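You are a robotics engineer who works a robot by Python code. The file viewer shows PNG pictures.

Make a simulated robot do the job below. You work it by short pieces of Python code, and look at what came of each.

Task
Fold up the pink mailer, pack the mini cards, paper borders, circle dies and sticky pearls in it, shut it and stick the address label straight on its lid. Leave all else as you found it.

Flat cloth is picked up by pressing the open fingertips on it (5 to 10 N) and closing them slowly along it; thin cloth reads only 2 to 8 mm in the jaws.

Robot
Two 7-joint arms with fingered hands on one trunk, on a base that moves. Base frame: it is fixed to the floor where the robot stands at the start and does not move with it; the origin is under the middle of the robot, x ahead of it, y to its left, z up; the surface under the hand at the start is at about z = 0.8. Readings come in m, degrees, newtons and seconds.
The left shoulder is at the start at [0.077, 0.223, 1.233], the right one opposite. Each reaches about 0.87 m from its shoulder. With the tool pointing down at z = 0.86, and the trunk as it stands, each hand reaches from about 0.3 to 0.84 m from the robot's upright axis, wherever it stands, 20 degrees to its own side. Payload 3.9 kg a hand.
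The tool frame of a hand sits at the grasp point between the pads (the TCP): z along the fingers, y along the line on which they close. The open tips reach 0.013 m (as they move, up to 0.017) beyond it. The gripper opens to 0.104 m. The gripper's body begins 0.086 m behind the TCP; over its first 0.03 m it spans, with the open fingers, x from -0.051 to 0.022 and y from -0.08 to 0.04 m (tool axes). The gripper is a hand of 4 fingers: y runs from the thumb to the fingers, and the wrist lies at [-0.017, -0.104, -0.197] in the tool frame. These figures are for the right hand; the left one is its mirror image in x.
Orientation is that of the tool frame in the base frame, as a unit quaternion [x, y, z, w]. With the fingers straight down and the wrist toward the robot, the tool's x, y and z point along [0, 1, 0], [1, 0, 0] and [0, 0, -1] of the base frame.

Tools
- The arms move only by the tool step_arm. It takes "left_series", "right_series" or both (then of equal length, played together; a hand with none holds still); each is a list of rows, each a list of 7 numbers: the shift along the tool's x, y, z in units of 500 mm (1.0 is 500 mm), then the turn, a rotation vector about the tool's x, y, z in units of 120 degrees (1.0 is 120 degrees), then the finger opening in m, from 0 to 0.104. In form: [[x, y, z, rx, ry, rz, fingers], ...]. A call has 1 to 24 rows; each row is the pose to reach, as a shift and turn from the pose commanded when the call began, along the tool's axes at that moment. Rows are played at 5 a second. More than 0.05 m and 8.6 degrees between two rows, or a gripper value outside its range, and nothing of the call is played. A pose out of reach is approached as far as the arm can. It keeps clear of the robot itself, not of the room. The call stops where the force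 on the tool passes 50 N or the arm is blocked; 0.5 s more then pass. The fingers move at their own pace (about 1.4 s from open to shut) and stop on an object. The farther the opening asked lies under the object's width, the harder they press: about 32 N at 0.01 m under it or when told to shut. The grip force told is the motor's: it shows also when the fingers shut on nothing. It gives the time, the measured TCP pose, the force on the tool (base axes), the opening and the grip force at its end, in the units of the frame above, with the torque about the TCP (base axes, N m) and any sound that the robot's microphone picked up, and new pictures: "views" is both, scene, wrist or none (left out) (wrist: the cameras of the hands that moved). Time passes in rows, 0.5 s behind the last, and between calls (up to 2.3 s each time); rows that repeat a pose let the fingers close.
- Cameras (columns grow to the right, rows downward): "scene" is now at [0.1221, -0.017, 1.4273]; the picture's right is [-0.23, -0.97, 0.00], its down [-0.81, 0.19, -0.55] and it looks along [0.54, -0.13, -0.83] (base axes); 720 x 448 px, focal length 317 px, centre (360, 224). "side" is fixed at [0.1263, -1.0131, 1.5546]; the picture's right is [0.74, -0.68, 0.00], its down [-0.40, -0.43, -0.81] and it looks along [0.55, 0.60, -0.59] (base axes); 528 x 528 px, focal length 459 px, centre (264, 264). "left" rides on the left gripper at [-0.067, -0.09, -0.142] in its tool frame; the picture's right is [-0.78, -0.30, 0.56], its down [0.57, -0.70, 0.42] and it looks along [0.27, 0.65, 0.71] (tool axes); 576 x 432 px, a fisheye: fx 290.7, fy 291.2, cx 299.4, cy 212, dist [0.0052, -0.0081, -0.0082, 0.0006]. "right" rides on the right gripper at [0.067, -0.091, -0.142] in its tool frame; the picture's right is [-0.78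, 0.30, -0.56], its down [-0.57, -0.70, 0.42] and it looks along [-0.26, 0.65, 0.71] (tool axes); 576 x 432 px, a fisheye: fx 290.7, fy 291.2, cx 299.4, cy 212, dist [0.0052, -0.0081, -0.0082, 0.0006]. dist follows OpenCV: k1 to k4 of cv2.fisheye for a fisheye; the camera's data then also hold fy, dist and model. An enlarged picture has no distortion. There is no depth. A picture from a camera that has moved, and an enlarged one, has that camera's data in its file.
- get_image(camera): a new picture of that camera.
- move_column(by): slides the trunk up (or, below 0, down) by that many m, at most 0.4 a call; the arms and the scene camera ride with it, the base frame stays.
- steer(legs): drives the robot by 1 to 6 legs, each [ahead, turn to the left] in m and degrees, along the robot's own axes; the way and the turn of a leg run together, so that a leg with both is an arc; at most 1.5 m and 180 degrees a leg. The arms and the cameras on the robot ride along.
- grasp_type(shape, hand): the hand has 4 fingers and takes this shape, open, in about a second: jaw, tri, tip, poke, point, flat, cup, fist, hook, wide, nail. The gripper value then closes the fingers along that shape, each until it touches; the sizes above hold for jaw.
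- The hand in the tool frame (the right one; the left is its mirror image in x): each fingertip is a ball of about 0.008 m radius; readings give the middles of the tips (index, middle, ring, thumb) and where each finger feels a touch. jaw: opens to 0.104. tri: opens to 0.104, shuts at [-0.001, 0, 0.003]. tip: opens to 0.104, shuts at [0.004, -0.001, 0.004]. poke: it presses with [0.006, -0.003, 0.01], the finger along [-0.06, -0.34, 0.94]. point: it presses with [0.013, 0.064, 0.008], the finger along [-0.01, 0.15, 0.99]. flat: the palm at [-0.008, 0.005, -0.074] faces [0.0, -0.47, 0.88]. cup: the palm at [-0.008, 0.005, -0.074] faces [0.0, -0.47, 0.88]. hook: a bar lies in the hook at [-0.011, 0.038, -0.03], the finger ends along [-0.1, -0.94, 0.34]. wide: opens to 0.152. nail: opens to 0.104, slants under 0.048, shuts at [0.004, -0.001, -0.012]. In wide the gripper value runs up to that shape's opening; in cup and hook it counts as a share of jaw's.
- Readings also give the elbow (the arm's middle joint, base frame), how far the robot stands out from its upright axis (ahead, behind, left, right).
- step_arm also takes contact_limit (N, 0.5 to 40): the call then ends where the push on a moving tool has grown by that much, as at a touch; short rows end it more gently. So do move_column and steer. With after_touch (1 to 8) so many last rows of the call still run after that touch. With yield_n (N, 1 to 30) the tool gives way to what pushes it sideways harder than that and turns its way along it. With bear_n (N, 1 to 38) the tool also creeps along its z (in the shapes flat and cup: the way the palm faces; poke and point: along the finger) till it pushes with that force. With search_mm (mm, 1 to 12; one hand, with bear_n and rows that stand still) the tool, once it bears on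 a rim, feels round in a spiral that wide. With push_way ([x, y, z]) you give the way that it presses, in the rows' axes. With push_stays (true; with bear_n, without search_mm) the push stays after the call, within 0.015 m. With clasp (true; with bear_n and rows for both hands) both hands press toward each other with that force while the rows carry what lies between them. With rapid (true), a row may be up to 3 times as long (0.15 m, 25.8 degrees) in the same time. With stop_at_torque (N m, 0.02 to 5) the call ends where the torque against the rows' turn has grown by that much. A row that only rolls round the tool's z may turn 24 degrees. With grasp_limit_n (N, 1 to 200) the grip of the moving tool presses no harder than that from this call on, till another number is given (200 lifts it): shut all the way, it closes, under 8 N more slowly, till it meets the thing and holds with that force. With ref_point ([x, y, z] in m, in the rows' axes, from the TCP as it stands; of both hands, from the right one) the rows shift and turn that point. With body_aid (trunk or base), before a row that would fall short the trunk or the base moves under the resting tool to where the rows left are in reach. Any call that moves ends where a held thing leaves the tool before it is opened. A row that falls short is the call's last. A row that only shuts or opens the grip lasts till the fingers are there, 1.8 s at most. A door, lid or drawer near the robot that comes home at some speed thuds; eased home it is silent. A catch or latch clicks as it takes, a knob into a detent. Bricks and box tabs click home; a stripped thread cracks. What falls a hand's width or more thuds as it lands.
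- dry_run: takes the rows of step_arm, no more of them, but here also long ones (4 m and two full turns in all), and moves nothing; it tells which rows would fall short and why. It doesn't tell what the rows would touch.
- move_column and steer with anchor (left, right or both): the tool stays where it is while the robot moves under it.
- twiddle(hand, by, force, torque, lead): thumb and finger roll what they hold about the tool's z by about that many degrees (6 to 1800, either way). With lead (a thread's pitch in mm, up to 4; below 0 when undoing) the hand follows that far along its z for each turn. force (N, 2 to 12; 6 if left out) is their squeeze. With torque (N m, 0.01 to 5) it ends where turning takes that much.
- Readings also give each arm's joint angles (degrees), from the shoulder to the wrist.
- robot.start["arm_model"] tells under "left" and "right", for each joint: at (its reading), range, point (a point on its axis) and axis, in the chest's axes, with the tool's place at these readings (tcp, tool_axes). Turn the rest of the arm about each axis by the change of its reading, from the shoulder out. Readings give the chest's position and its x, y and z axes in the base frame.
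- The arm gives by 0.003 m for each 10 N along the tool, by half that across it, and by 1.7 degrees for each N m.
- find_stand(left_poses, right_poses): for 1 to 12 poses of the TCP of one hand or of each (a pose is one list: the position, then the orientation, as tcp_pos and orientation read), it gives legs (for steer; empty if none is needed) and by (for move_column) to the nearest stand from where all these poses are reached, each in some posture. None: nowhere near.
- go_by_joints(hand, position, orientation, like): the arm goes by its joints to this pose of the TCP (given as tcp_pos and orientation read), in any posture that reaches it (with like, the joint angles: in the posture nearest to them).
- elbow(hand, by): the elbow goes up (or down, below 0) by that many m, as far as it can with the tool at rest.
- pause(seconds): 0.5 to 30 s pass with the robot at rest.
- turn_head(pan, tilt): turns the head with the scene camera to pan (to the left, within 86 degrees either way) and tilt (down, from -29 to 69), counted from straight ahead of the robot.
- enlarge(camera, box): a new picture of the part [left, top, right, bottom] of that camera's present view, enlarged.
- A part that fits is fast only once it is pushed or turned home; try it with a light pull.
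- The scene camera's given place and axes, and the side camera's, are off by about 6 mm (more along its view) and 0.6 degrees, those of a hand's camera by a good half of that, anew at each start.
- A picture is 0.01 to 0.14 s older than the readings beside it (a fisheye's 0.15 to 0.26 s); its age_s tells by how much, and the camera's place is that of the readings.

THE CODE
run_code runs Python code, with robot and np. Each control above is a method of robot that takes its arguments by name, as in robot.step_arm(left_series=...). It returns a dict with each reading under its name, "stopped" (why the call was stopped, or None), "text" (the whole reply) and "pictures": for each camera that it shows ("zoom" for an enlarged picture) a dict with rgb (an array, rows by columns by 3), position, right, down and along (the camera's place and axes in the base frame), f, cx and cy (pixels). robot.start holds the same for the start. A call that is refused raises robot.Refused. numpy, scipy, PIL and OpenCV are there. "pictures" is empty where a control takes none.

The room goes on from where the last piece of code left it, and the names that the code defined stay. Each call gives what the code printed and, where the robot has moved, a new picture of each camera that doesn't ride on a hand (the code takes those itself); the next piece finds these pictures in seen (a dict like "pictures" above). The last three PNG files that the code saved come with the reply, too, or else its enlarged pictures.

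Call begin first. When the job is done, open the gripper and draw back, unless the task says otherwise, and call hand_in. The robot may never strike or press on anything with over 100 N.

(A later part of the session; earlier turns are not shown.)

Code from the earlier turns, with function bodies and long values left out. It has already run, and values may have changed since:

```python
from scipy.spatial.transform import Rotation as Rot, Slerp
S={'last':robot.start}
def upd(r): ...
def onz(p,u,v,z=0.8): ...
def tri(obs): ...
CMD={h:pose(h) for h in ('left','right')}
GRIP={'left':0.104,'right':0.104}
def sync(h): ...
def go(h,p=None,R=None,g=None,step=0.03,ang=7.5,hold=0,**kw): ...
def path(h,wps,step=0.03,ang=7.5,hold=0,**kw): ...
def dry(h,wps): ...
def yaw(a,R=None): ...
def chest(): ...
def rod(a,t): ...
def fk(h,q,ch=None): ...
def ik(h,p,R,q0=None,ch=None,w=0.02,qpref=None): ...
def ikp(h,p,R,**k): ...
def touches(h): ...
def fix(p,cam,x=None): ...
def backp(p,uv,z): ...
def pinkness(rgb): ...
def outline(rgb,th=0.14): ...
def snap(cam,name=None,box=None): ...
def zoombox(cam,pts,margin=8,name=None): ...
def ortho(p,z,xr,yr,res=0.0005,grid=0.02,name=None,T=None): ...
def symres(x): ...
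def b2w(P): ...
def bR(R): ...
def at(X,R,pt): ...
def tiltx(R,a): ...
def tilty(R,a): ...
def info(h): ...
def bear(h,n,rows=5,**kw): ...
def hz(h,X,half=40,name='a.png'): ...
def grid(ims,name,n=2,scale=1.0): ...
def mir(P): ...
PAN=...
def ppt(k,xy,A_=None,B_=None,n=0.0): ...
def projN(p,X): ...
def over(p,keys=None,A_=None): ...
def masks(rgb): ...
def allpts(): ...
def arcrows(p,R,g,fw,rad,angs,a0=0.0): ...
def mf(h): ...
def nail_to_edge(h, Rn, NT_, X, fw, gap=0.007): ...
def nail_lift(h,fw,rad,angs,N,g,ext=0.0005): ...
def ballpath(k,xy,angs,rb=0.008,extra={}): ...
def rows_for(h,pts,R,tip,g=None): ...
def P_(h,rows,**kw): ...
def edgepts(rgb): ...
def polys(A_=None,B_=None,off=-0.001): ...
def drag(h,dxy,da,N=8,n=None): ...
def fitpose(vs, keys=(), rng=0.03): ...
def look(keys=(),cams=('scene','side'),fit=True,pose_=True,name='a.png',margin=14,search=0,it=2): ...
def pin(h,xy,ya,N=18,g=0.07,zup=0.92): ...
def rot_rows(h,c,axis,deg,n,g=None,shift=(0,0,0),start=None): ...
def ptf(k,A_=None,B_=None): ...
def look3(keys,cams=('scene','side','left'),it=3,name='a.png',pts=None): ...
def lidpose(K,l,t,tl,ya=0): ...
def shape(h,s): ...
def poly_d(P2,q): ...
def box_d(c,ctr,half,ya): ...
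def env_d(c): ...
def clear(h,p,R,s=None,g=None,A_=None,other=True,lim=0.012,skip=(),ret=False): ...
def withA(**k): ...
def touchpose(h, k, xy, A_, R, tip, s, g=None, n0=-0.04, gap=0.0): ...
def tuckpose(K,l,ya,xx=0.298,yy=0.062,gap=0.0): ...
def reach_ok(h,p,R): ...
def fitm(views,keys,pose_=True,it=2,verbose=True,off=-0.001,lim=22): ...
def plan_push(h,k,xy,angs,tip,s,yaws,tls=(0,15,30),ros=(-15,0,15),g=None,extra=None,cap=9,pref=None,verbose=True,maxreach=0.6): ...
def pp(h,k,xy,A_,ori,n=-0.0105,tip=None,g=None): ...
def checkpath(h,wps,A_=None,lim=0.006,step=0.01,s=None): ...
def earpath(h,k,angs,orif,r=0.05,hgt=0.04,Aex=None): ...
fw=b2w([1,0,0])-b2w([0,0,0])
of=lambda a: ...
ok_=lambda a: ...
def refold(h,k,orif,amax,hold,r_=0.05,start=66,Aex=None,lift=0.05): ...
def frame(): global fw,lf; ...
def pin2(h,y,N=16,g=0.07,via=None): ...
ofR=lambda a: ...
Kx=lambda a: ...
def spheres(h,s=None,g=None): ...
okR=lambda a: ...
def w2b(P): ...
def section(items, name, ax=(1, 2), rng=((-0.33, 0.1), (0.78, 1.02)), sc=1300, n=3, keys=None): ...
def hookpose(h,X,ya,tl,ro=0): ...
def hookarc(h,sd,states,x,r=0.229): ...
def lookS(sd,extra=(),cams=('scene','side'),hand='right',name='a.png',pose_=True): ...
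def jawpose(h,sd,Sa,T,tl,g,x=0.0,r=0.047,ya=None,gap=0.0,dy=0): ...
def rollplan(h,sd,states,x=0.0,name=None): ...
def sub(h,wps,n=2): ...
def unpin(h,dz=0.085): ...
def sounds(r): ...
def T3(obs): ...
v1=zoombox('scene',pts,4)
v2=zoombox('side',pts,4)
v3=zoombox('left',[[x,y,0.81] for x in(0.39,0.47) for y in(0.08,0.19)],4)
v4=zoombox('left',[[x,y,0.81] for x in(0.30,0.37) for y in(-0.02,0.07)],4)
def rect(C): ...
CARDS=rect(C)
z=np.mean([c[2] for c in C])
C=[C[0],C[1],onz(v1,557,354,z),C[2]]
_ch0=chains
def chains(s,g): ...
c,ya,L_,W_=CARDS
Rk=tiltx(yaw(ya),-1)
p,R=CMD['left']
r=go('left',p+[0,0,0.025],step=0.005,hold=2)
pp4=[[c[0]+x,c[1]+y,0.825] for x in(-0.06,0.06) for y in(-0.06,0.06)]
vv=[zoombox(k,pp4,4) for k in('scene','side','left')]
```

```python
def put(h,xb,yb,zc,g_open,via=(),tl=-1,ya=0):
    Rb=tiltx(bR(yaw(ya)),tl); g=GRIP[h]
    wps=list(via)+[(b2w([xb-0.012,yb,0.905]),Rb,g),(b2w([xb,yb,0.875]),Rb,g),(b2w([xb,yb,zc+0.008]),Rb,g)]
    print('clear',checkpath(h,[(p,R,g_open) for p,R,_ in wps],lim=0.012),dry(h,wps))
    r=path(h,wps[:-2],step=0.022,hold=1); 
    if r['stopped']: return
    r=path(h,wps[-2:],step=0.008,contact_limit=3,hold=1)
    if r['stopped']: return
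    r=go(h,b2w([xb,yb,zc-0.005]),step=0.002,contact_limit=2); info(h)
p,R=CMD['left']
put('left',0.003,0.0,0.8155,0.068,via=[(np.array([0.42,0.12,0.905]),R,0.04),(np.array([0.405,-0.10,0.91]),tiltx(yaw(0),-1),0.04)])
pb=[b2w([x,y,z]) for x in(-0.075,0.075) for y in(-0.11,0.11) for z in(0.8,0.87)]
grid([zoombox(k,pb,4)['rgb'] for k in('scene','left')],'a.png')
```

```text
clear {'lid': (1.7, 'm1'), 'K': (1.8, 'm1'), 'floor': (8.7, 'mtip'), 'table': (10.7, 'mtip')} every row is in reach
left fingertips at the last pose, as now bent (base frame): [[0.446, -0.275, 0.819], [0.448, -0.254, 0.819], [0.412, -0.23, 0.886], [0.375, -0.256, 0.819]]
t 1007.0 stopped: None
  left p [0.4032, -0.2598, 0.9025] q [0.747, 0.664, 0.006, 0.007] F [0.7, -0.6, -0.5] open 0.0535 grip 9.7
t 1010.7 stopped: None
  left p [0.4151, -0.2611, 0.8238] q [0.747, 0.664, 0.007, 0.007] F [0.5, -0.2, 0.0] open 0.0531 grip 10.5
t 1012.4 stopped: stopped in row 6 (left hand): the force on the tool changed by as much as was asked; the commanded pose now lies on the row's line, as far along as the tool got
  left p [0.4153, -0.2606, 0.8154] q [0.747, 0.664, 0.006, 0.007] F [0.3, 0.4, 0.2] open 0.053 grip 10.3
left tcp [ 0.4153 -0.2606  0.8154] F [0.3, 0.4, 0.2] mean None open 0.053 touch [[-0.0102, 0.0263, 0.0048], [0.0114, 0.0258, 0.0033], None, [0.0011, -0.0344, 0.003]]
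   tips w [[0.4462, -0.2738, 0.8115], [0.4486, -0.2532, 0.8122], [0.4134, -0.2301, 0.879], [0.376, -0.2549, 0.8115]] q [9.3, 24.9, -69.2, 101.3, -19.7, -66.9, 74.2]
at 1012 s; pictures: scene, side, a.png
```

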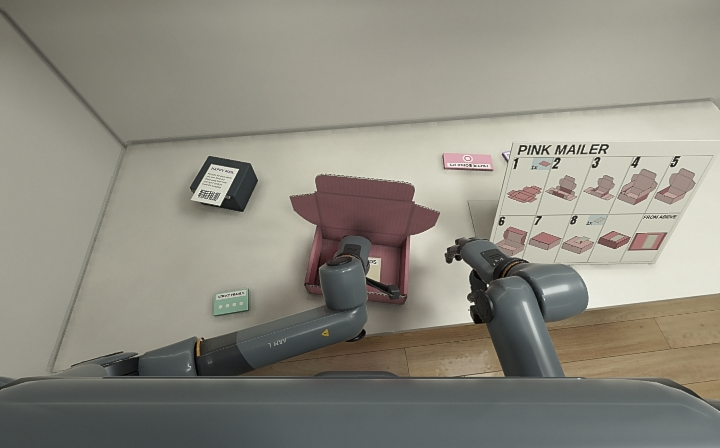

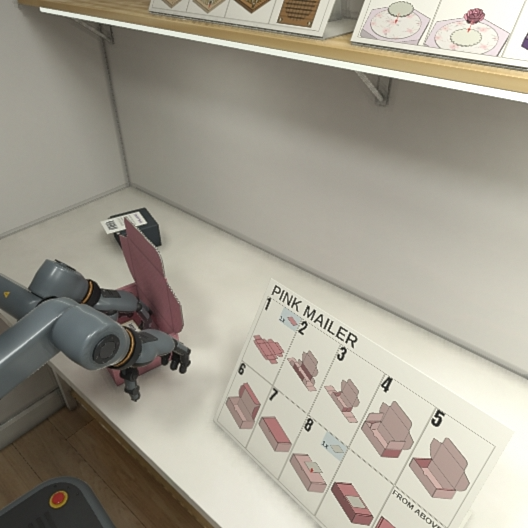

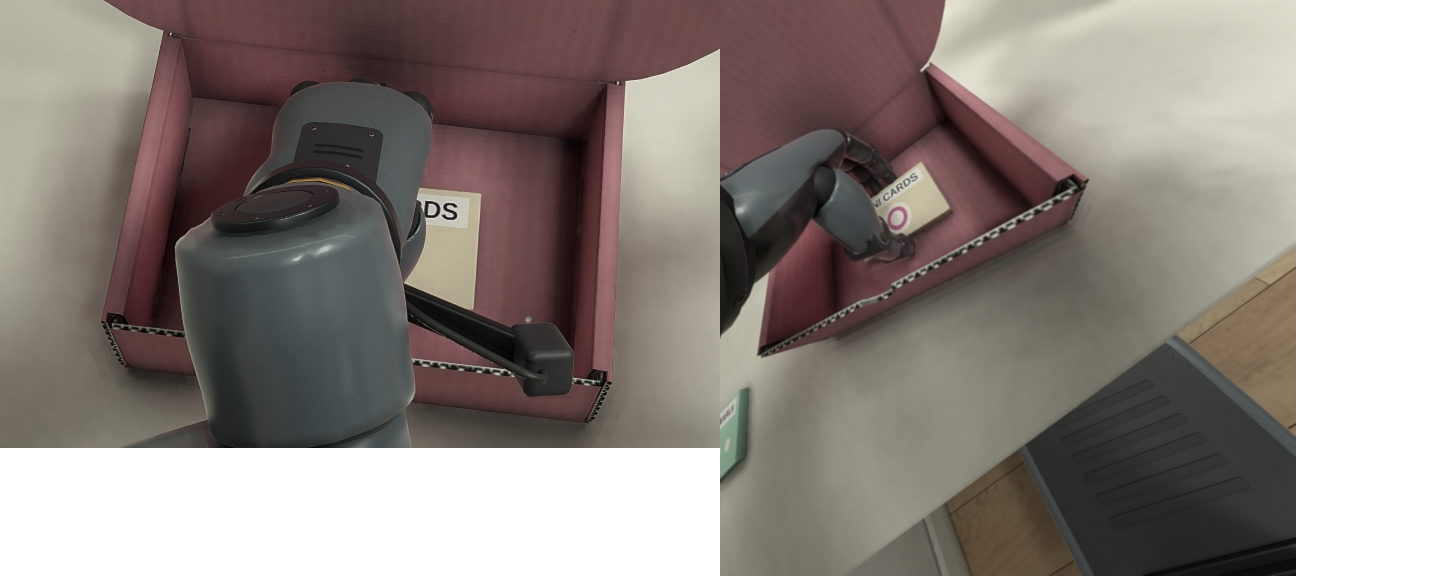

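```python
def release(h,g,dz=0.09):
    go(h,g=g,hold=4,quiet=True); info(h); sync(h); p,R=CMD[h]; frame()
    path(h,[(p+[0,0,0.02]-fw*0.002,R,g),(p+[0,0,dz]-fw*0.012,R,g)],step=0.012,hold=1,quiet=True); sync(h)
release('left',0.066)
path('left',[(np.array([0.39,-0.10,0.93]),yaw(0),0.066),(np.array([0.40,0.02,0.93]),yaw(5),0.066)],step=0.03,quiet=True); info('left')
vs=look(['K','F','lid'],name=None)
pts2=[[x,y,0.81] for x in(0.68,0.83) for y in(-0.80,-0.48)]
v1=zoombox('scene',pts2,6); v2=snap('right')
grid([over(vs[0]),v1['rgb'],v2['rgb']],'a.png')
```

```text
left tcp [ 0.4153 -0.2606  0.8153] F [-0.6, -0.3, -0.1] mean [0.08, 0.02, 0.27] open 0.066 touch None
   tips w [[0.455, -0.2761, 0.8116], [0.4571, -0.2538, 0.812], [0.4097, -0.2299, 0.8695], [0.3731, -0.2556, 0.8109]] q [9.2, 24.9, -69.2, 101.3, -19.8, -66.9, 74.3]
left tcp [0.3998 0.0206 0.9289] F [0.1, 1.2, 0.3] mean None open 0.0661 touch None
   tips w [[0.4417, 0.0133, 0.9244], [0.4393, 0.0355, 0.9246], [0.3893, 0.0501, 0.983], [0.3573, 0.017, 0.9254]] q [-20.6, 70.3, -30.9, 136.1, 1.8, -55.1, 72.0]
fit med 0.95 mm o [ 0.4136 -0.2582] a -7.2 {'K': 93.2, 'F': 87.9, 'lid': -3.7}
at 1019 s; pictures: scene, side, a.png
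```

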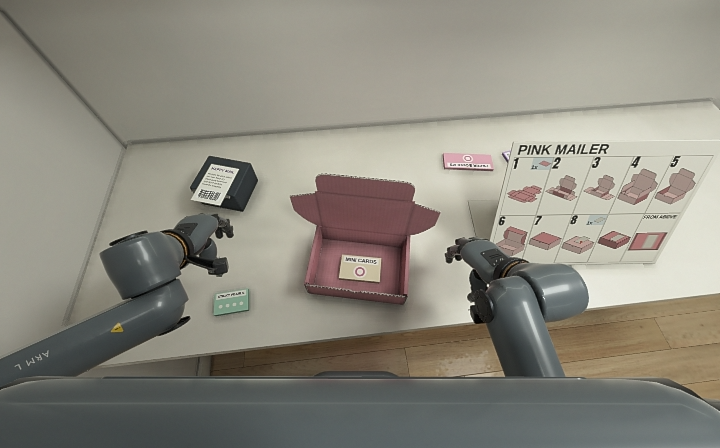

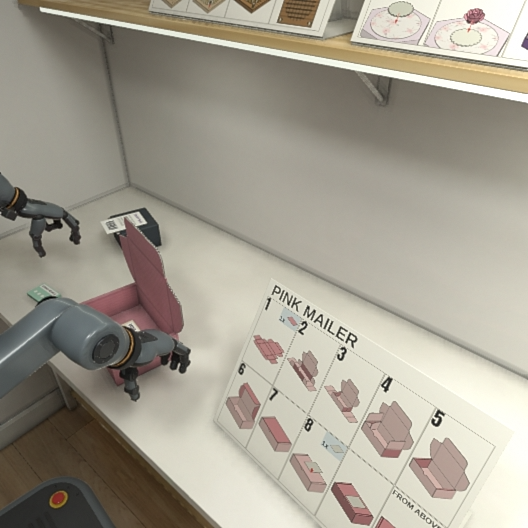

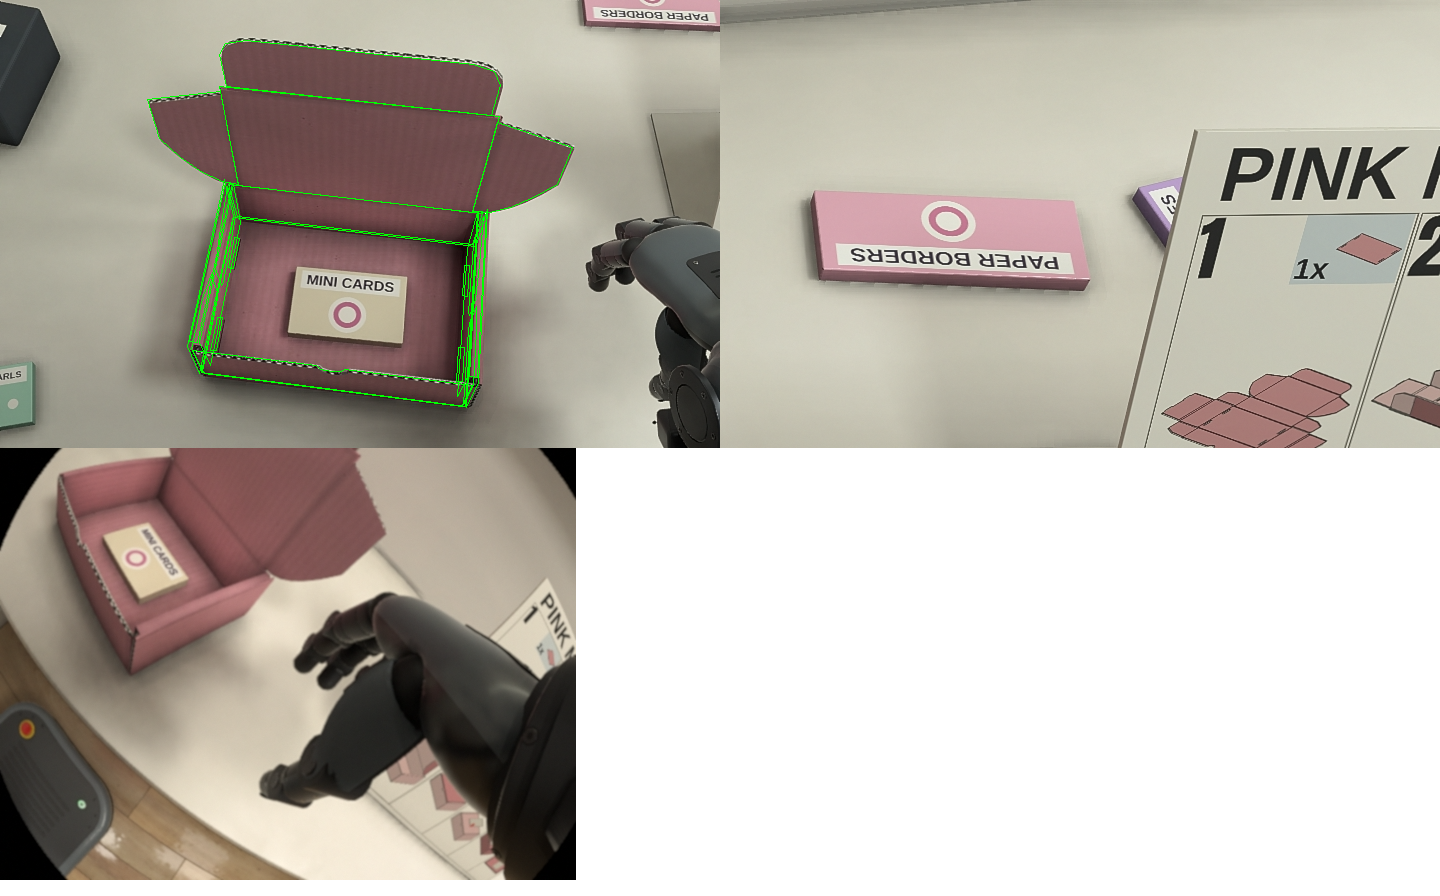

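```python
z=0.811
C=[onz(v1,u-720,v,z) for u,v in [(815,191),(1074,201),(1089,277),(822,268)]]
print(np.round(C,4)); BORD=rect(C)
print('dies',[onz(v1,u-720,v,z).round(4) for u,v in [(1137,187),(1181,178),(1167,233)]])
print('bord bottom',onz(v1,822-720,281,0.801),onz(v1,1087-720,291,0.801))
pp_,RR,pts_=fk('right',np.array(S['last']['right_joint angles']),chest()); print(np.round(pts_,3))
s1=snap('scene'); s2=snap('side')
for nm,o in dict(TL=[(s1,513,142),(s2,272,278)],BL=[(s1,483,266),(s2,215,424)],TR=[(s1,716,140),(s2,512,426)]).items(): print(nm,tri(o))
print(robot.find_stand(right_poses=[[0.757,-0.71,0.813]+list(yaw(-70).as_quat())])['text'])
grid([zoombox('side',[[0.57,-0.555,1.07],[0.41,-0.555,0.8],[0.6,-0.75,1.07]],10)['rgb'],zoombox('scene',[[0.57,-0.555,1.07],[0.41,-0.555,0.8],[0.62,-0.55,0.8],[0.6,-0.75,1.07]],10)['rgb']],'a.png')
```

```text
[[ 0.7736 -0.5058  0.811 ]
 [ 0.7676 -0.6444  0.811 ]
 [ 0.7154 -0.6416  0.811 ]
 [ 0.7204 -0.5025  0.811 ]]
centre [ 0.7442 -0.5736  0.811 ] len 0.1389 wid 0.0527 yaw -2.3 -3.3
dies [array([ 0.7778, -0.6806,  0.811 ]), array([ 0.7844, -0.706 ,  0.811 ]), array([ 0.7456, -0.6894,  0.811 ])]
bord bottom [ 0.72   -0.5049  0.801 ] [ 0.7142 -0.644   0.801 ]
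[[ 0.081 -0.404  1.323]
 [ 0.068 -0.472  1.327]
 [ 0.016 -0.488  1.26 ]
 [-0.084 -0.521  1.085]
 [ 0.026 -0.5    1.069]
 [ 0.264 -0.514  1.097]
 [ 0.295 -0.505  1.053]]
TL (array([ 0.5731, -0.5544,  1.0634]), [0.0006609537888963991, 0.0006609537888964351])
BL (array([ 0.4238, -0.5604,  0.7957]), [0.0010679513559983653, 0.001067951355998291])
TR (array([ 0.5911, -0.9681,  1.0556]), [0.0017977620639886825, 0.0017977620639885563])
legs: [[0.0, -26.6], [0.1677, 0.0], [0.0, 26.6]]
by: -0.2
at 1019 s; pictures: scene, side, a.png
```

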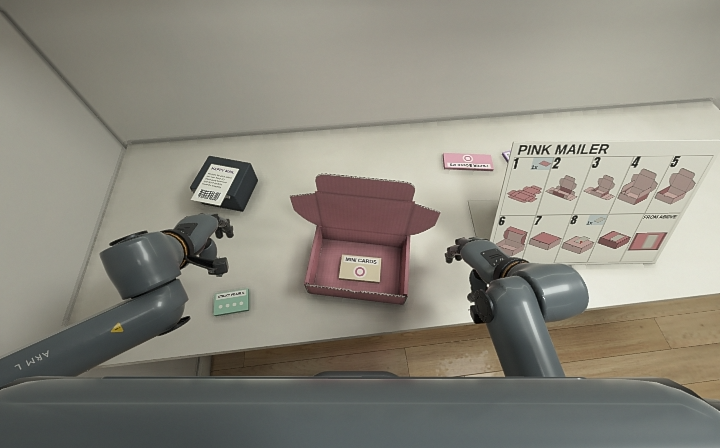

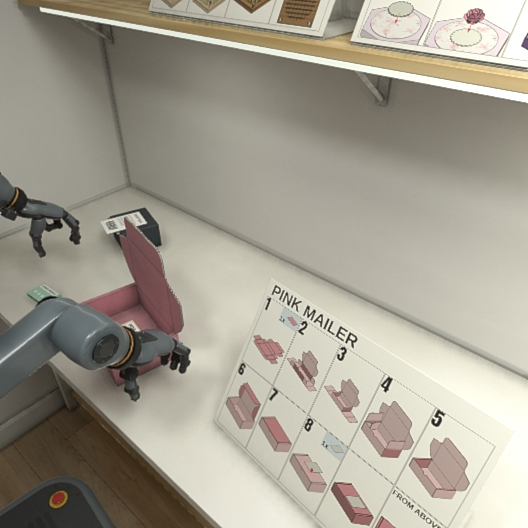

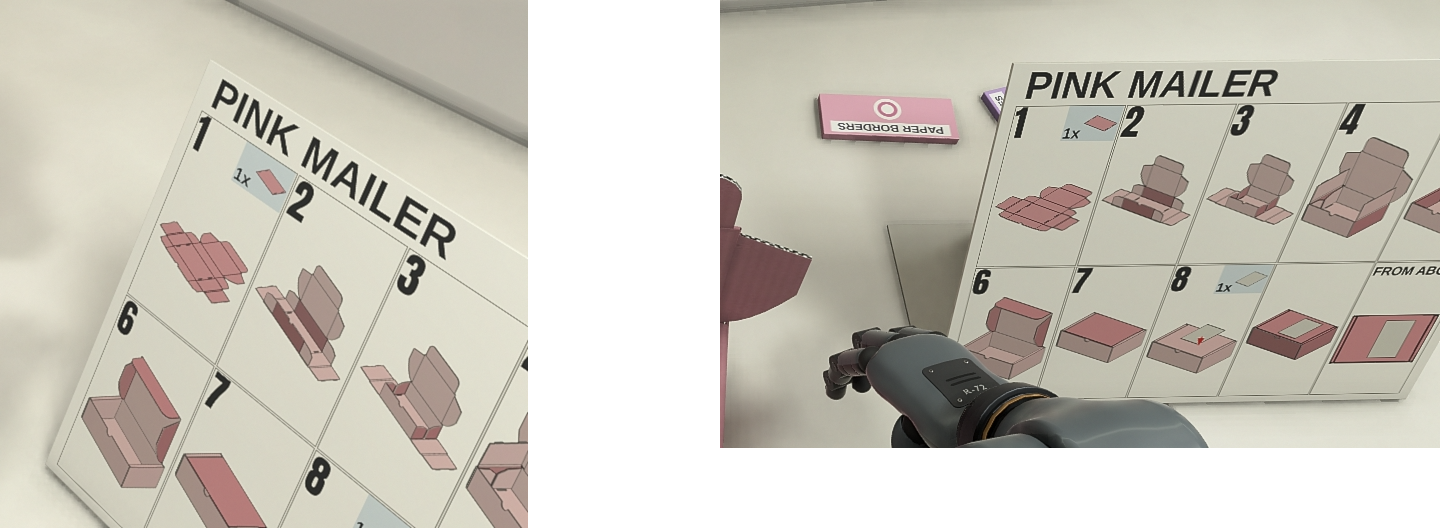

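```python
wr=[(np.array([0.35,-0.47,0.95]),tiltx(yaw(60),-20),0.07),(np.array([0.33,-0.45,0.96]),tiltx(yaw(110),-35),0.07)]
wl=[(np.array([0.37,0.0,0.95]),tiltx(yaw(-60),-20),0.066),(np.array([0.33,-0.04,0.96]),tiltx(yaw(-110),-35),0.066)]
print(checkpath('right',wr,lim=0.05),dry('right',wr)); print(checkpath('left',wl,lim=0.05),dry('left',wl))
for w in wr: ikp('right',w[0],w[1])
for w in wl: ikp('left',w[0],w[1])
```

```text
{} every row is in reach
right fingertips at the last pose, as now bent (base frame): [[0.307, -0.42, 0.981], [0.327, -0.411, 0.982], [0.348, -0.406, 0.985], [0.341, -0.483, 0.933]]
{} every row is in reach
left fingertips at the last pose, as now bent (base frame): [[0.308, -0.069, 0.979], [0.328, -0.077, 0.979], [0.371, -0.015, 0.999], [0.342, -0.009, 0.932]]
right q [-37.  41.   5. 137.  84. -56. -58.] err 0.000 0.0 margin 7 elbow [-0.067 -0.653  1.144] wrist [ 0.282 -0.622  1.099]
right q [   3.   70.  -26.  109.  137.  -78. -101.] err 0.000 0.0 margin 27 elbow [ 0.117 -0.74   1.213] wrist [ 0.414 -0.631  1.061]
left q [-28.  89. -26. 119. -11.  24.  53.] err 0.000 0.0 margin 25 elbow [0.048 0.261 1.307] wrist [0.302 0.152 1.099]
left q [ 17.  79. -61.  96. -29.  74.  50.] err 0.000 0.0 margin 41 elbow [0.147 0.248 1.252] wrist [0.414 0.141 1.061]
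at 1019 s; pictures: scene, side
```

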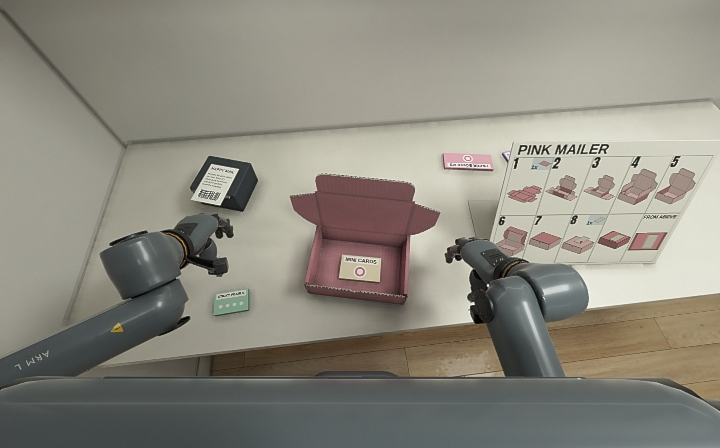

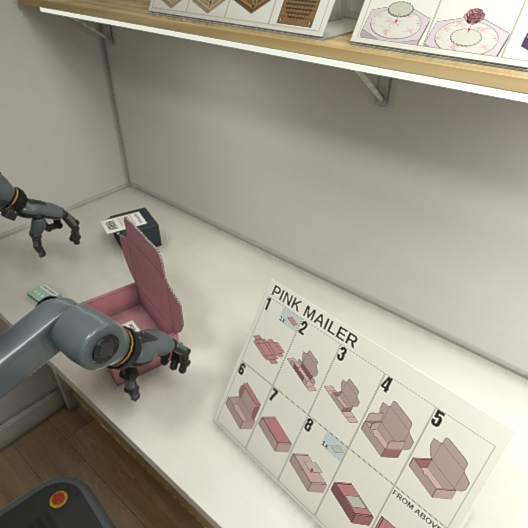

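```python
path('left',wl,step=0.03,hold=2,quiet=True); q1=snap('left')
w3=(np.array([0.26,-0.10,1.0]),tiltx(yaw(-125),-50),0.066)
print(dry('left',[w3]), checkpath('left',[w3],lim=0.05)); ikp('left',w3[0],w3[1])
path('left',[w3],step=0.03,hold=2,quiet=True); info('left'); q2=snap('left')
grid([q1['rgb'],q2['rgb']],'a.png',scale=1.4)
```

```text
every row is in reach
left fingertips at the last pose, as now bent (base frame): [[0.234, -0.117, 1.027], [0.252, -0.129, 1.027], [0.311, -0.079, 1.028], [0.274, -0.079, 0.964]] {}
left q [ 28.  76. -77. 103. -25.  82.  46.] err 0.000 0.0 margin 33 elbow [0.177 0.239 1.25 ] wrist [0.399 0.069 1.046]
left tcp [ 0.2594 -0.1002  0.9991] F [-0.2, -0.1, -0.4] mean [-0.24, -0.21, 0.08] open 0.0661 touch None
   tips w [[0.2335, -0.1186, 1.0277], [0.2521, -0.1309, 1.0275], [0.3108, -0.0792, 1.0278], [0.2735, -0.08, 0.9642]] q [12.9, 70.1, -57.2, 100.4, -34.2, 86.3, 54.2]
at 1025 s; pictures: scene, side, a.png
```

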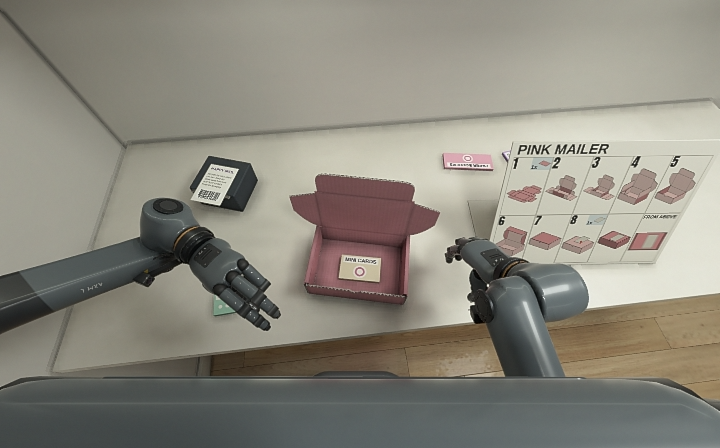

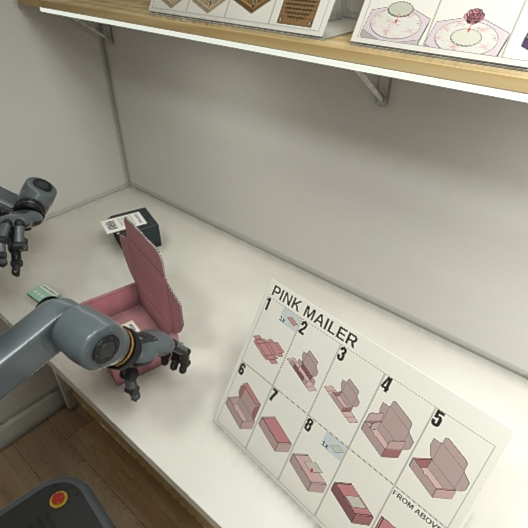

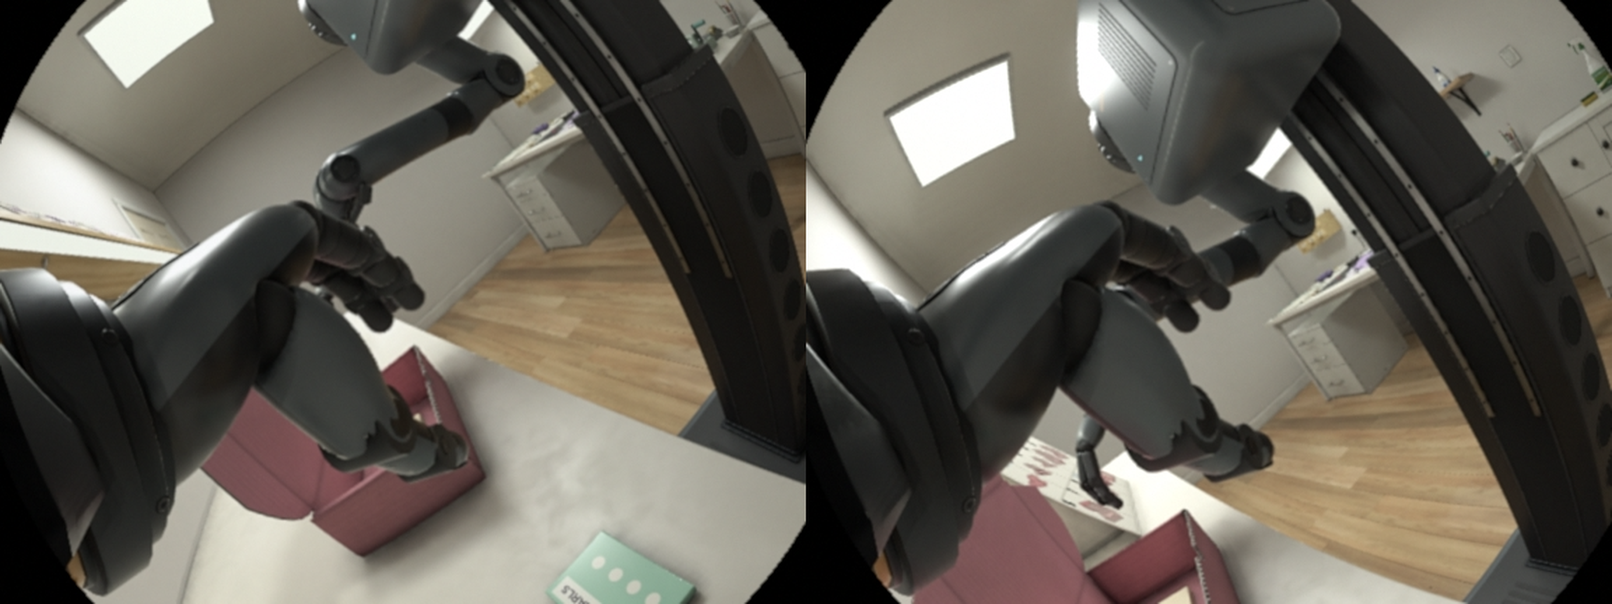

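```python
for nm,(a,b) in dict(colFL=((645,92),(1445,222)),colFR=((577,118),(1370,258)),chestBR=((385,73),(1175,202)),led=((353,36),(1141,158)),colfootR=((722,420),(1527,560)),colBL=((708,42),(1510,165))).items():
    X,e=tri([(q1,a[0]/1.4,a[1]/1.4),(q2,(b[0]-806)/1.4,b[1]/1.4)]); print(nm,X.round(3),np.round(e,4))
print(S['last']['stands out'],S['last']['robot x, y, heading'])
s1=snap('scene'); s2=snap('side'); r1=snap('right')
grid([zoombox('side',[[0.2,-0.4,0.3],[0.5,0.2,0.0],[0.3,-0.5,0.7],[0.2,0.0,0.75]],10)['rgb'],r1['rgb']],'a.png')
```

```text
colFL [-0.05  -0.2    0.956] [0.0026 0.0026]
colFR [-0.042 -0.335  0.963] [0.002 0.002]
chestBR [ 0.163 -0.273  1.137] [0.0032 0.0032]
led [ 0.156 -0.29   1.203] [0.0014 0.0014]
colfootR [-0.029 -0.339  0.303] [0.001 0.001]
colBL [-0.171 -0.153  0.96 ] [0.0001 0.0001]
[0.447, 0.235, 0.554, 0.328] [0.0105, -0.2485, -0.0]
at 1025 s; pictures: a.png
```

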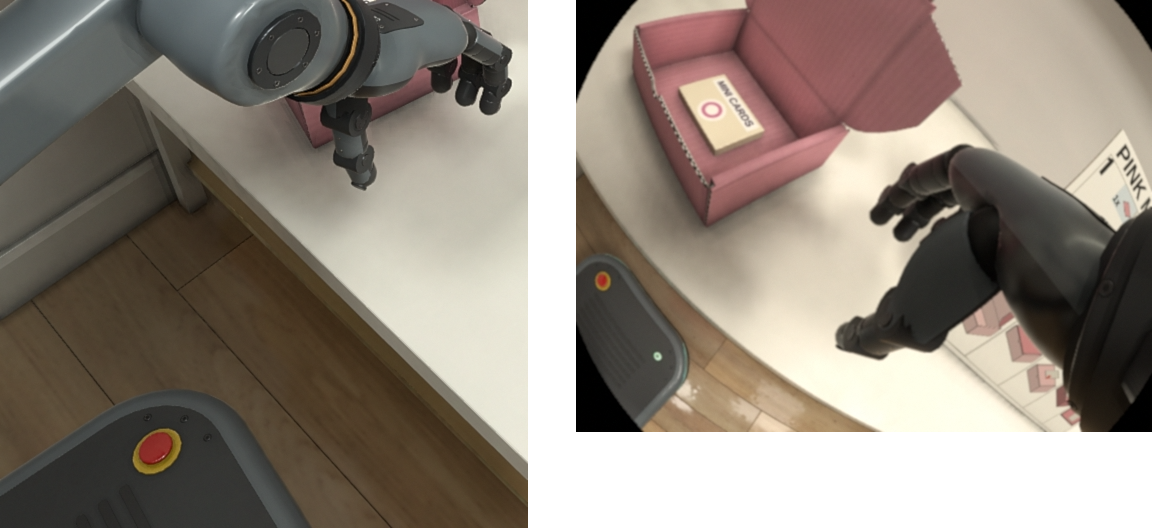

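```python
zs_=zoombox('side',[[0.2,-0.4,0.3],[0.5,0.2,0.0],[0.3,-0.5,0.7],[0.2,0.0,0.75]],10)
foot=onz(zs_,190,211,0.0); print('leg foot',foot.round(3))
for z in (0.1,0.15,0.2,0.25): print(z,onz(zs_,195,175,z).round(3),onz(zs_,520,505,z).round(3))
X,e=tri([(zs_,157,449),(r1,603-576,281)]); print('estop',X.round(3),e)
for uv in [(185,392),(235,410),(300,520),(120,408)]: print(onz(zs_,*uv,X[2]-0.03).round(3))
zz=snap('side','a.png',[20,370,260,528])
```

```text
leg foot [0.343 0.355 0.   ]
0.1 [0.361 0.321 0.1  ] [ 0.436 -0.371  0.1  ]
0.15 [0.354 0.275 0.15 ] [ 0.425 -0.393  0.15 ]
0.2 [0.346 0.23  0.2  ] [ 0.415 -0.415  0.2  ]
0.25 [0.338 0.184 0.25 ] [ 0.405 -0.437  0.25 ]
estop [ 0.158 -0.13   0.248] [0.0027869506806557655, 0.002786950680655733]
[ 0.206 -0.066  0.218]
[ 0.238 -0.124  0.218]
[ 0.235 -0.28   0.218]
[ 0.145 -0.035  0.218]
at 1025 s; pictures: a.png
```

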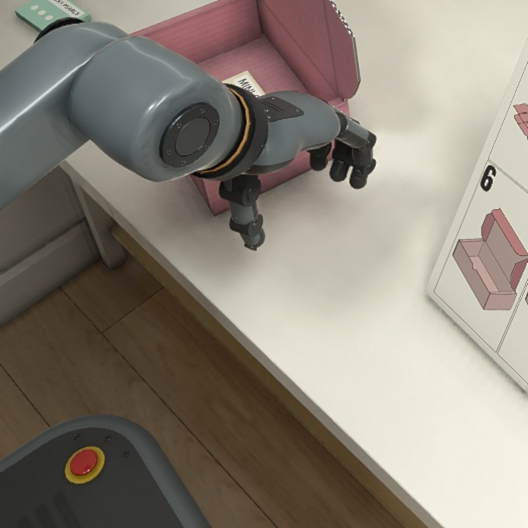

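```python
SH_=[np.array([0.5731,-0.5544,1.0634]),np.array([0.4238,-0.5604,0.7957]),np.array([0.5911,-0.9681,1.0556])]
def sheet_d(c):
    o=SH_[0]; u=SH_[1]-o; v=SH_[2]-o; Lu,Lv=np.linalg.norm(u),np.linalg.norm(v); u=u/Lu; v=v-u*(u@v); v/=np.linalg.norm(v); n=np.cross(u,v); d=c-o
    return np.sqrt((d@n)**2+np.maximum(np.abs(d@u-Lu/2)-Lu/2,0)**2+np.maximum(np.abs(d@v-Lv/2)-Lv/2,0)**2)
def armsph(pts):
    c=[];r=[];n=[]
    for a,b,ra,rb,nm in ((1,3,0.065,0.068,'upper'),(3,5,0.066,0.066,'fore')):
        for t in np.linspace(0,1,10): c.append(pts[a]+(pts[b]-pts[a])*t); r.append(ra+(rb-ra)*t); n.append(nm+'%.1f'%t)
    return np.array(c),np.array(r),n
def armclear(h,q,ch=None,A_=None):
    pp_,RR,pts=fk(h,np.array(q,float),ch or chest()); c,r,nm=armsph(pts); D={}
    D['sheet']=sheet_d(c)-r
    D['shelf']=np.hypot(np.maximum(1.35-c[:,2],0),np.maximum(0.59-0.11*c[:,1]-c[:,0],0))-r
    for k in ('lid','tuck','dL','dR'):
        Rk,t=ptf(k,A_); l=(c-t)@Rk; d=np.hypot(poly_d(np.array(PAN[k][3]),l[:,:2]),l[:,2])-r
        D['lid']=np.minimum(D.get('lid',9),d)
    D['lwall']=0.366+0.113*c[:,0]-c[:,1]-r
    D['table']=np.hypot(np.maximum(c[:,2]-0.801,0),np.maximum(0.243-0.11*c[:,1]-c[:,0],0))-r
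    return {k:(round(float(d.min())*1000),nm[int(d.argmin())]) for k,d in D.items()}
def chest_at(x,y,th,z): return np.array([x,y,z]),rod(np.array([0,0,1.]),np.radians(th))
DIES=(np.array([0.744,-0.718,0.811]),-75,0.085,0.055)
gB=(np.array([0.7442+0.0018,-0.5736+0.04,0.813]),yaw(-2.6)); gD=(np.array([0.744,-0.718,0.813]),yaw(-75))
for st_ in [(0.10,-0.36,-45,1.28),(0.11,-0.40,-45,1.28),(0.11,-0.40,-60,1.28),(0.11,-0.40,-60,1.32),(0.11,-0.45,-60,1.30),(0.11,-0.40,-75,1.30)]:
    ch=chest_at(*st_); print(st_)
    for nm,(p,R) in (('B',gB),('D',gD)):
        q,e,a,pts=ik('left',p,R,q0=[40,50,-60,60,0,0,0],ch=ch)
        print('  ',nm,q.round(),'err %.3f'%e,'elb',pts[3].round(2),armclear('left',q,ch))
```

```text
(0.1, -0.36, -45, 1.28)
   B [ 15.  40. -37.  89.   4. -71.  84.] err 0.000 elb [ 0.49 -0.2   1.06] {'sheet': (31, 'fore1.0'), 'shelf': (211, 'upper0.6'), 'lid': (-61, 'upper1.0'), 'lwall': (555, 'upper1.0'), 'table': (143, 'fore1.0')}
   D [ 50.  37. -64.  57.  70. -32.  -3.] err 0.000 elb [ 0.56 -0.34  1.14] {'sheet': (39, 'fore0.6'), 'shelf': (145, 'upper0.8'), 'lid': (44, 'upper0.9'), 'lwall': (601, 'upper0.0'), 'table': (143, 'fore1.0')}
(0.11, -0.4, -45, 1.28)
   B [ 11.  50. -40.  97.   7. -69.  90.] err 0.000 elb [ 0.51 -0.2   1.09] {'sheet': (31, 'fore1.0'), 'shelf': (192, 'upper0.7'), 'lid': (-34, 'upper1.0'), 'lwall': (554, 'upper1.0'), 'table': (143, 'fore1.0')}
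   D [ 45.  46. -66.  71.  65. -30.   6.] err 0.000 elb [ 0.58 -0.33  1.15] {'sheet': (50, 'fore0.6'), 'shelf': (131, 'upper0.8'), 'lid': (58, 'upper0.8'), 'lwall': (641, 'upper0.0'), 'table': (143, 'fore1.0')}
(0.11, -0.4, -60, 1.28)
   B [ -1.  78. -45. 107.  15. -61. 116.] err 0.000 elb [ 0.59 -0.22  1.2 ] {'sheet': (31, 'fore1.0'), 'shelf': (85, 'upper0.9'), 'lid': (84, 'fore0.3'), 'lwall': (588, 'upper1.0'), 'table': (143, 'fore1.0')}
   D [ 27.  67. -57.  85.  59. -24.  18.] err 0.000 elb [ 0.61 -0.33  1.18] {'sheet': (59, 'fore0.7'), 'shelf': (102, 'upper0.9'), 'lid': (87, 'upper0.7'), 'lwall': (694, 'upper1.0'), 'table': (143, 'fore1.0')}
(0.11, -0.4, -60, 1.32)
   B [  0.  72. -49. 100.  11. -58. 116.] err 0.000 elb [ 0.58 -0.23  1.21] {'sheet': (31, 'fore1.0'), 'shelf': (75, 'upper0.9'), 'lid': (84, 'fore0.4'), 'lwall': (597, 'upper1.0'), 'table': (143, 'fore1.0')}
   D [ 28.  62. -60.  78.  59. -20.  16.] err 0.000 elb [ 0.6  -0.34  1.19] {'sheet': (55, 'fore0.7'), 'shelf': (83, 'upper0.9'), 'lid': (107, 'upper0.8'), 'lwall': (697, 'upper0.0'), 'table': (143, 'fore1.0')}
(0.11, -0.45, -60, 1.3)
   B [-13.  78. -39. 106.   9. -55. 117.] err 0.000 elb [ 0.57 -0.24  1.22] {'sheet': (31, 'fore1.0'), 'shelf': (69, 'upper1.0'), 'lid': (83, 'fore0.4'), 'lwall': (607, 'upper1.0'), 'table': (143, 'fore1.0')}
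   D [ 22.  72. -60.  88.  56. -17.  21.] err 0.000 elb [ 0.61 -0.35  1.21] {'sheet': (58, 'fore0.7'), 'shelf': (73, 'upper0.9'), 'lid': (116, 'upper0.8'), 'lwall': (716, 'upper1.0'), 'table': (143, 'fore1.0')}
(0.11, -0.4, -75, 1.3)
   B [-22.  93. -45. 108.  10. -48. 142.] err 0.000 elb [ 0.62 -0.31  1.3 ] {'sheet': (29, 'fore0.9'), 'shelf': (-13, 'upper1.0'), 'lid': (128, 'fore0.6'), 'lwall': (682, 'upper1.0'), 'table': (143, 'fore1.0')}
   D [  8.  83. -57.  87.  34.  -5.  54.] err 0.000 elb [ 0.63 -0.37  1.24] {'sheet': (63, 'fore0.7'), 'shelf': (40, 'upper1.0'), 'lid': (145, 'upper0.7'), 'lwall': (742, 'upper1.0'), 'table': (143, 'fore1.0')}
at 1025 s; pictures: none, as the robot has not moved
```

```python
def fullclear(h,q,ch,s=None,g=None):
    pp_,RR,pts=fk(h,np.array(q,float),ch); D=armclear(h,q,ch)
    for k,v in clear(h,pp_,Rot.from_matrix(RR),s,g,other=False,lim=0.2).items():
        k2='lid' if k in('lid','tuck','dL','dR') else k if k in('sheet','table','disp','wall') else 'box'
        if k2 not in D or v[0]<D[k2][0]: D[k2]=(round(v[0]),v[1])
    return D
def basepath(legs,start=None):
    x,y,th=start or S['last']['robot x, y, heading']; out=[(x,y,th)]
    for d,t in legs:
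        n=int(max(abs(d)/0.02,abs(t)/4,1))
        for i in range(n):
            th+=t/n/2; x+=d/n*np.cos(np.radians(th)); y+=d/n*np.sin(np.radians(th)); th+=t/n/2; out.append((x,y,th))
    return out
def sweep(legs,qs,z,start=None):
    for h,q in qs.items():
        bad={}
        for x,y,th in basepath(legs,start):
            for k,v in fullclear(h,q,chest_at(x,y,th,z)).items():
                if k not in bad or v[0]<bad[k][0]: bad[k]=(v[0],v[1],round(th))
        print(h,{k:v for k,v in bad.items() if v[0]<120})
ST=(0.11,-0.40,-60); zc=1.30
chS=chest_at(*ST,zc)
pS,RS=np.array([0.745,-0.47,1.02]),tiltx(yaw(-35),-20)
qS,e,a,pts=ik('left',pS,RS,q0=[0,72,-49,100,11,-58,116],ch=chS); print(qS.round(),e,pts[3].round(3),pts[5].round(3),fullclear('left',qS,chS))
ch0=chest(); p0_,R0_,pts=fk('left',qS,ch0); print('now',p0_.round(3),pts[3].round(3),fullclear('left',qS,ch0))
pR,RR_=np.array([0.15,-0.66,0.93]),yaw(-20)
qR,e,a,pts=ik('right',pR,RR_); print(qR.round(),e,pts[3].round(3),pts[5].round(3))
legs=[[0,-56.7],[0.181,0],[0,-3.3]]
sweep(legs,{'left':qS,'right':qR},1.323)
sweep([[0,60]],{'left':qS,'right':qR},1.323,start=ST)
print(dry('right',[(np.array([0.28,-0.56,0.93]),yaw(0)),(pR,RR_)]))
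```

```text
[  40.  131. -103.  126.  -48.  -31.  160.] 2.3180432993605582e-05 [ 0.525 -0.184  1.448] [ 0.619 -0.361  1.169] {'sheet': (105, 'cam'), 'shelf': (-8, 'fore0.4'), 'lid': (111, 'wristH'), 'lwall': (541, 'upper1.0'), 'table': (196, 'ttip'), 'wall': (131, 'm2')}
now [0.39  0.264 1.043] [0.032 0.216 1.471] {'sheet': (693, 'upper0.0'), 'shelf': (304, 'fore1.0'), 'lid': (405, 'fore1.0'), 'lwall': (85, 'upper1.0'), 'table': (325, 'fore1.0')}
[-66. -11.  27. 144.  49. -55. -29.] 0.01883574672728191 [-0.165 -0.388  1.173] [ 0.04  -0.666  1.109]
left {'sheet': (118, 'cam', -60), 'shelf': (-13, 'fore0.4', -60), 'lid': (60, 'wristH', -57), 'lwall': (83, 'upper1.0', 0)}
right {}
left {'sheet': (118, 'cam', -60), 'shelf': (-14, 'fore0.4', -60), 'lid': (79, 'wristH', -36), 'wall': (112, 'm2', -48)}
right {'table': (111, 'itip', 0)}
every row is in reach
right fingertips at the last pose, as now bent (base frame): [[0.194, -0.665, 0.927], [0.187, -0.686, 0.927], [0.18, -0.707, 0.931], [0.109, -0.647, 0.928]]
at 1025 s; pictures: scene, side
```

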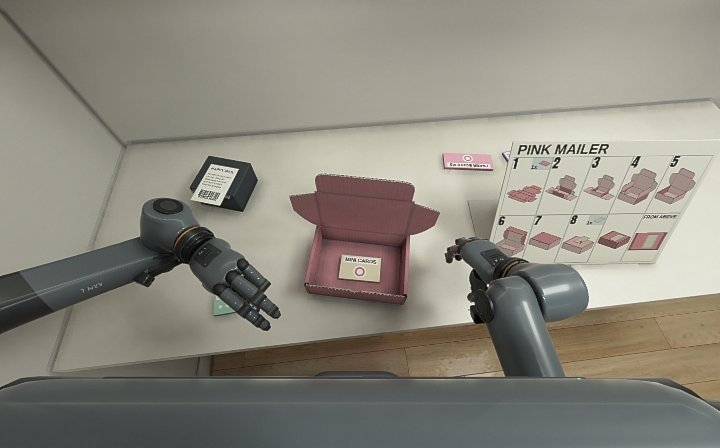

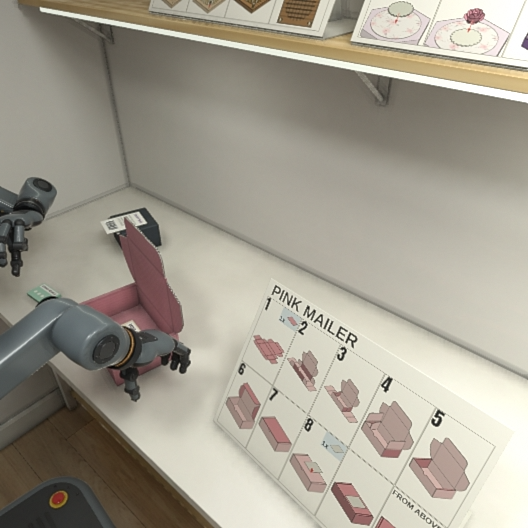

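```python
chS=chest_at(*ST,1.323)
for P in ([0.74,-0.50,1.0],[0.76,-0.50,0.98],[0.72,-0.54,1.0]):
  for ya,tl in ((-60,-10),(-80,-10),(-80,-25),(-100,-10)):
    q,e,a,pts=ik('left',np.array(P),tiltx(yaw(ya),tl),q0=[20,65,-55,100,11,-40,60],ch=chS)
    D=fullclear('left',q,chS)
    print(P,ya,tl,q.round(),'%.3f'%e,pts[3].round(2),pts[5].round(2),{k:v[0] for k,v in D.items() if v[0]<130})
```

```text
[0.74, -0.5, 1.0] -60 -10 [-52.  67.  22. 124.  52. -27.  19.] 0.000 [ 0.49 -0.1   1.27] [ 0.69 -0.37  1.18] {'sheet': 125, 'shelf': 58, 'lid': 121}
[0.74, -0.5, 1.0] -80 -10 [  94.  126. -130.  114.  146.  -18.  -66.] 0.000 [ 0.55 -0.17  1.4 ] [ 0.73 -0.36  1.18] {'shelf': -43, 'wall': 112}
[0.74, -0.5, 1.0] -80 -25 [ -3. 119. -62. 117.  76.  42.  10.] 0.000 [ 0.58 -0.23  1.44] [ 0.73 -0.32  1.13] {'shelf': -58, 'wall': 114}
[0.74, -0.5, 1.0] -100 -10 [ 100.  117. -135.   99.  164.  -39.  -94.] 0.000 [ 0.57 -0.21  1.41] [ 0.78 -0.37  1.18] {'shelf': -66, 'wall': 65}
[0.76, -0.5, 0.98] -60 -10 [-58.  86.  14. 103. -34.   5. 116.] 0.000 [ 0.54 -0.14  1.34] [ 0.71 -0.37  1.16] {'sheet': 125, 'shelf': -6, 'wall': 124}
[0.76, -0.5, 0.98] -80 -10 [  8. 116. -67. 112.  57.  23.  29.] 0.000 [ 0.58 -0.22  1.43] [ 0.75 -0.36  1.16] {'shelf': -65, 'wall': 92}
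[0.76, -0.5, 0.98] -80 -25 [ -2. 113. -62. 110.  71.  41.  14.] 0.000 [ 0.58 -0.22  1.41] [ 0.75 -0.32  1.11] {'shelf': -61, 'wall': 94}
[0.76, -0.5, 0.98] -100 -10 [-38.  95.  10.  93. 151. -42. -83.] 0.000 [ 0.58 -0.18  1.35] [ 0.8  -0.37  1.16] {'shelf': -42, 'wall': 45}
[0.72, -0.54, 1.0] -60 -10 [-42.  61.  16. 127.  43. -36.  23.] 0.000 [ 0.49 -0.12  1.23] [ 0.67 -0.41  1.18] {'sheet': 88, 'shelf': 88, 'lid': 91}
[0.72, -0.54, 1.0] -80 -10 [-15. 124. -39. 122.  85.  19.  11.] 0.000 [ 0.57 -0.25  1.46] [ 0.71 -0.4   1.18] {'sheet': 126, 'shelf': -63}
[0.72, -0.54, 1.0] -80 -25 [-47.  69.  10. 104. -20.  21.  77.] 0.000 [ 0.5  -0.11  1.26] [ 0.71 -0.36  1.13] {'sheet': 125, 'shelf': 63, 'lid': 109}
[0.72, -0.54, 1.0] -100 -10 [  2. 114. -56. 106.  22.  32.  50.] 0.000 [ 0.58 -0.23  1.42] [ 0.76 -0.41  1.18] {'sheet': 119, 'shelf': -66, 'wall': 90}
at 1025 s; pictures: none, as the robot has not moved
```

```python
r=upd(robot.turn_head(pan=0,tilt=15)); h1=snap('scene'); h2=snap('side')
r=upd(robot.turn_head(pan=0,tilt=60))
grid([h1['rgb'],h2['rgb']],'a.png',scale=1.15)
```

```text
at 1028 s; pictures: scene, side, a.png
```

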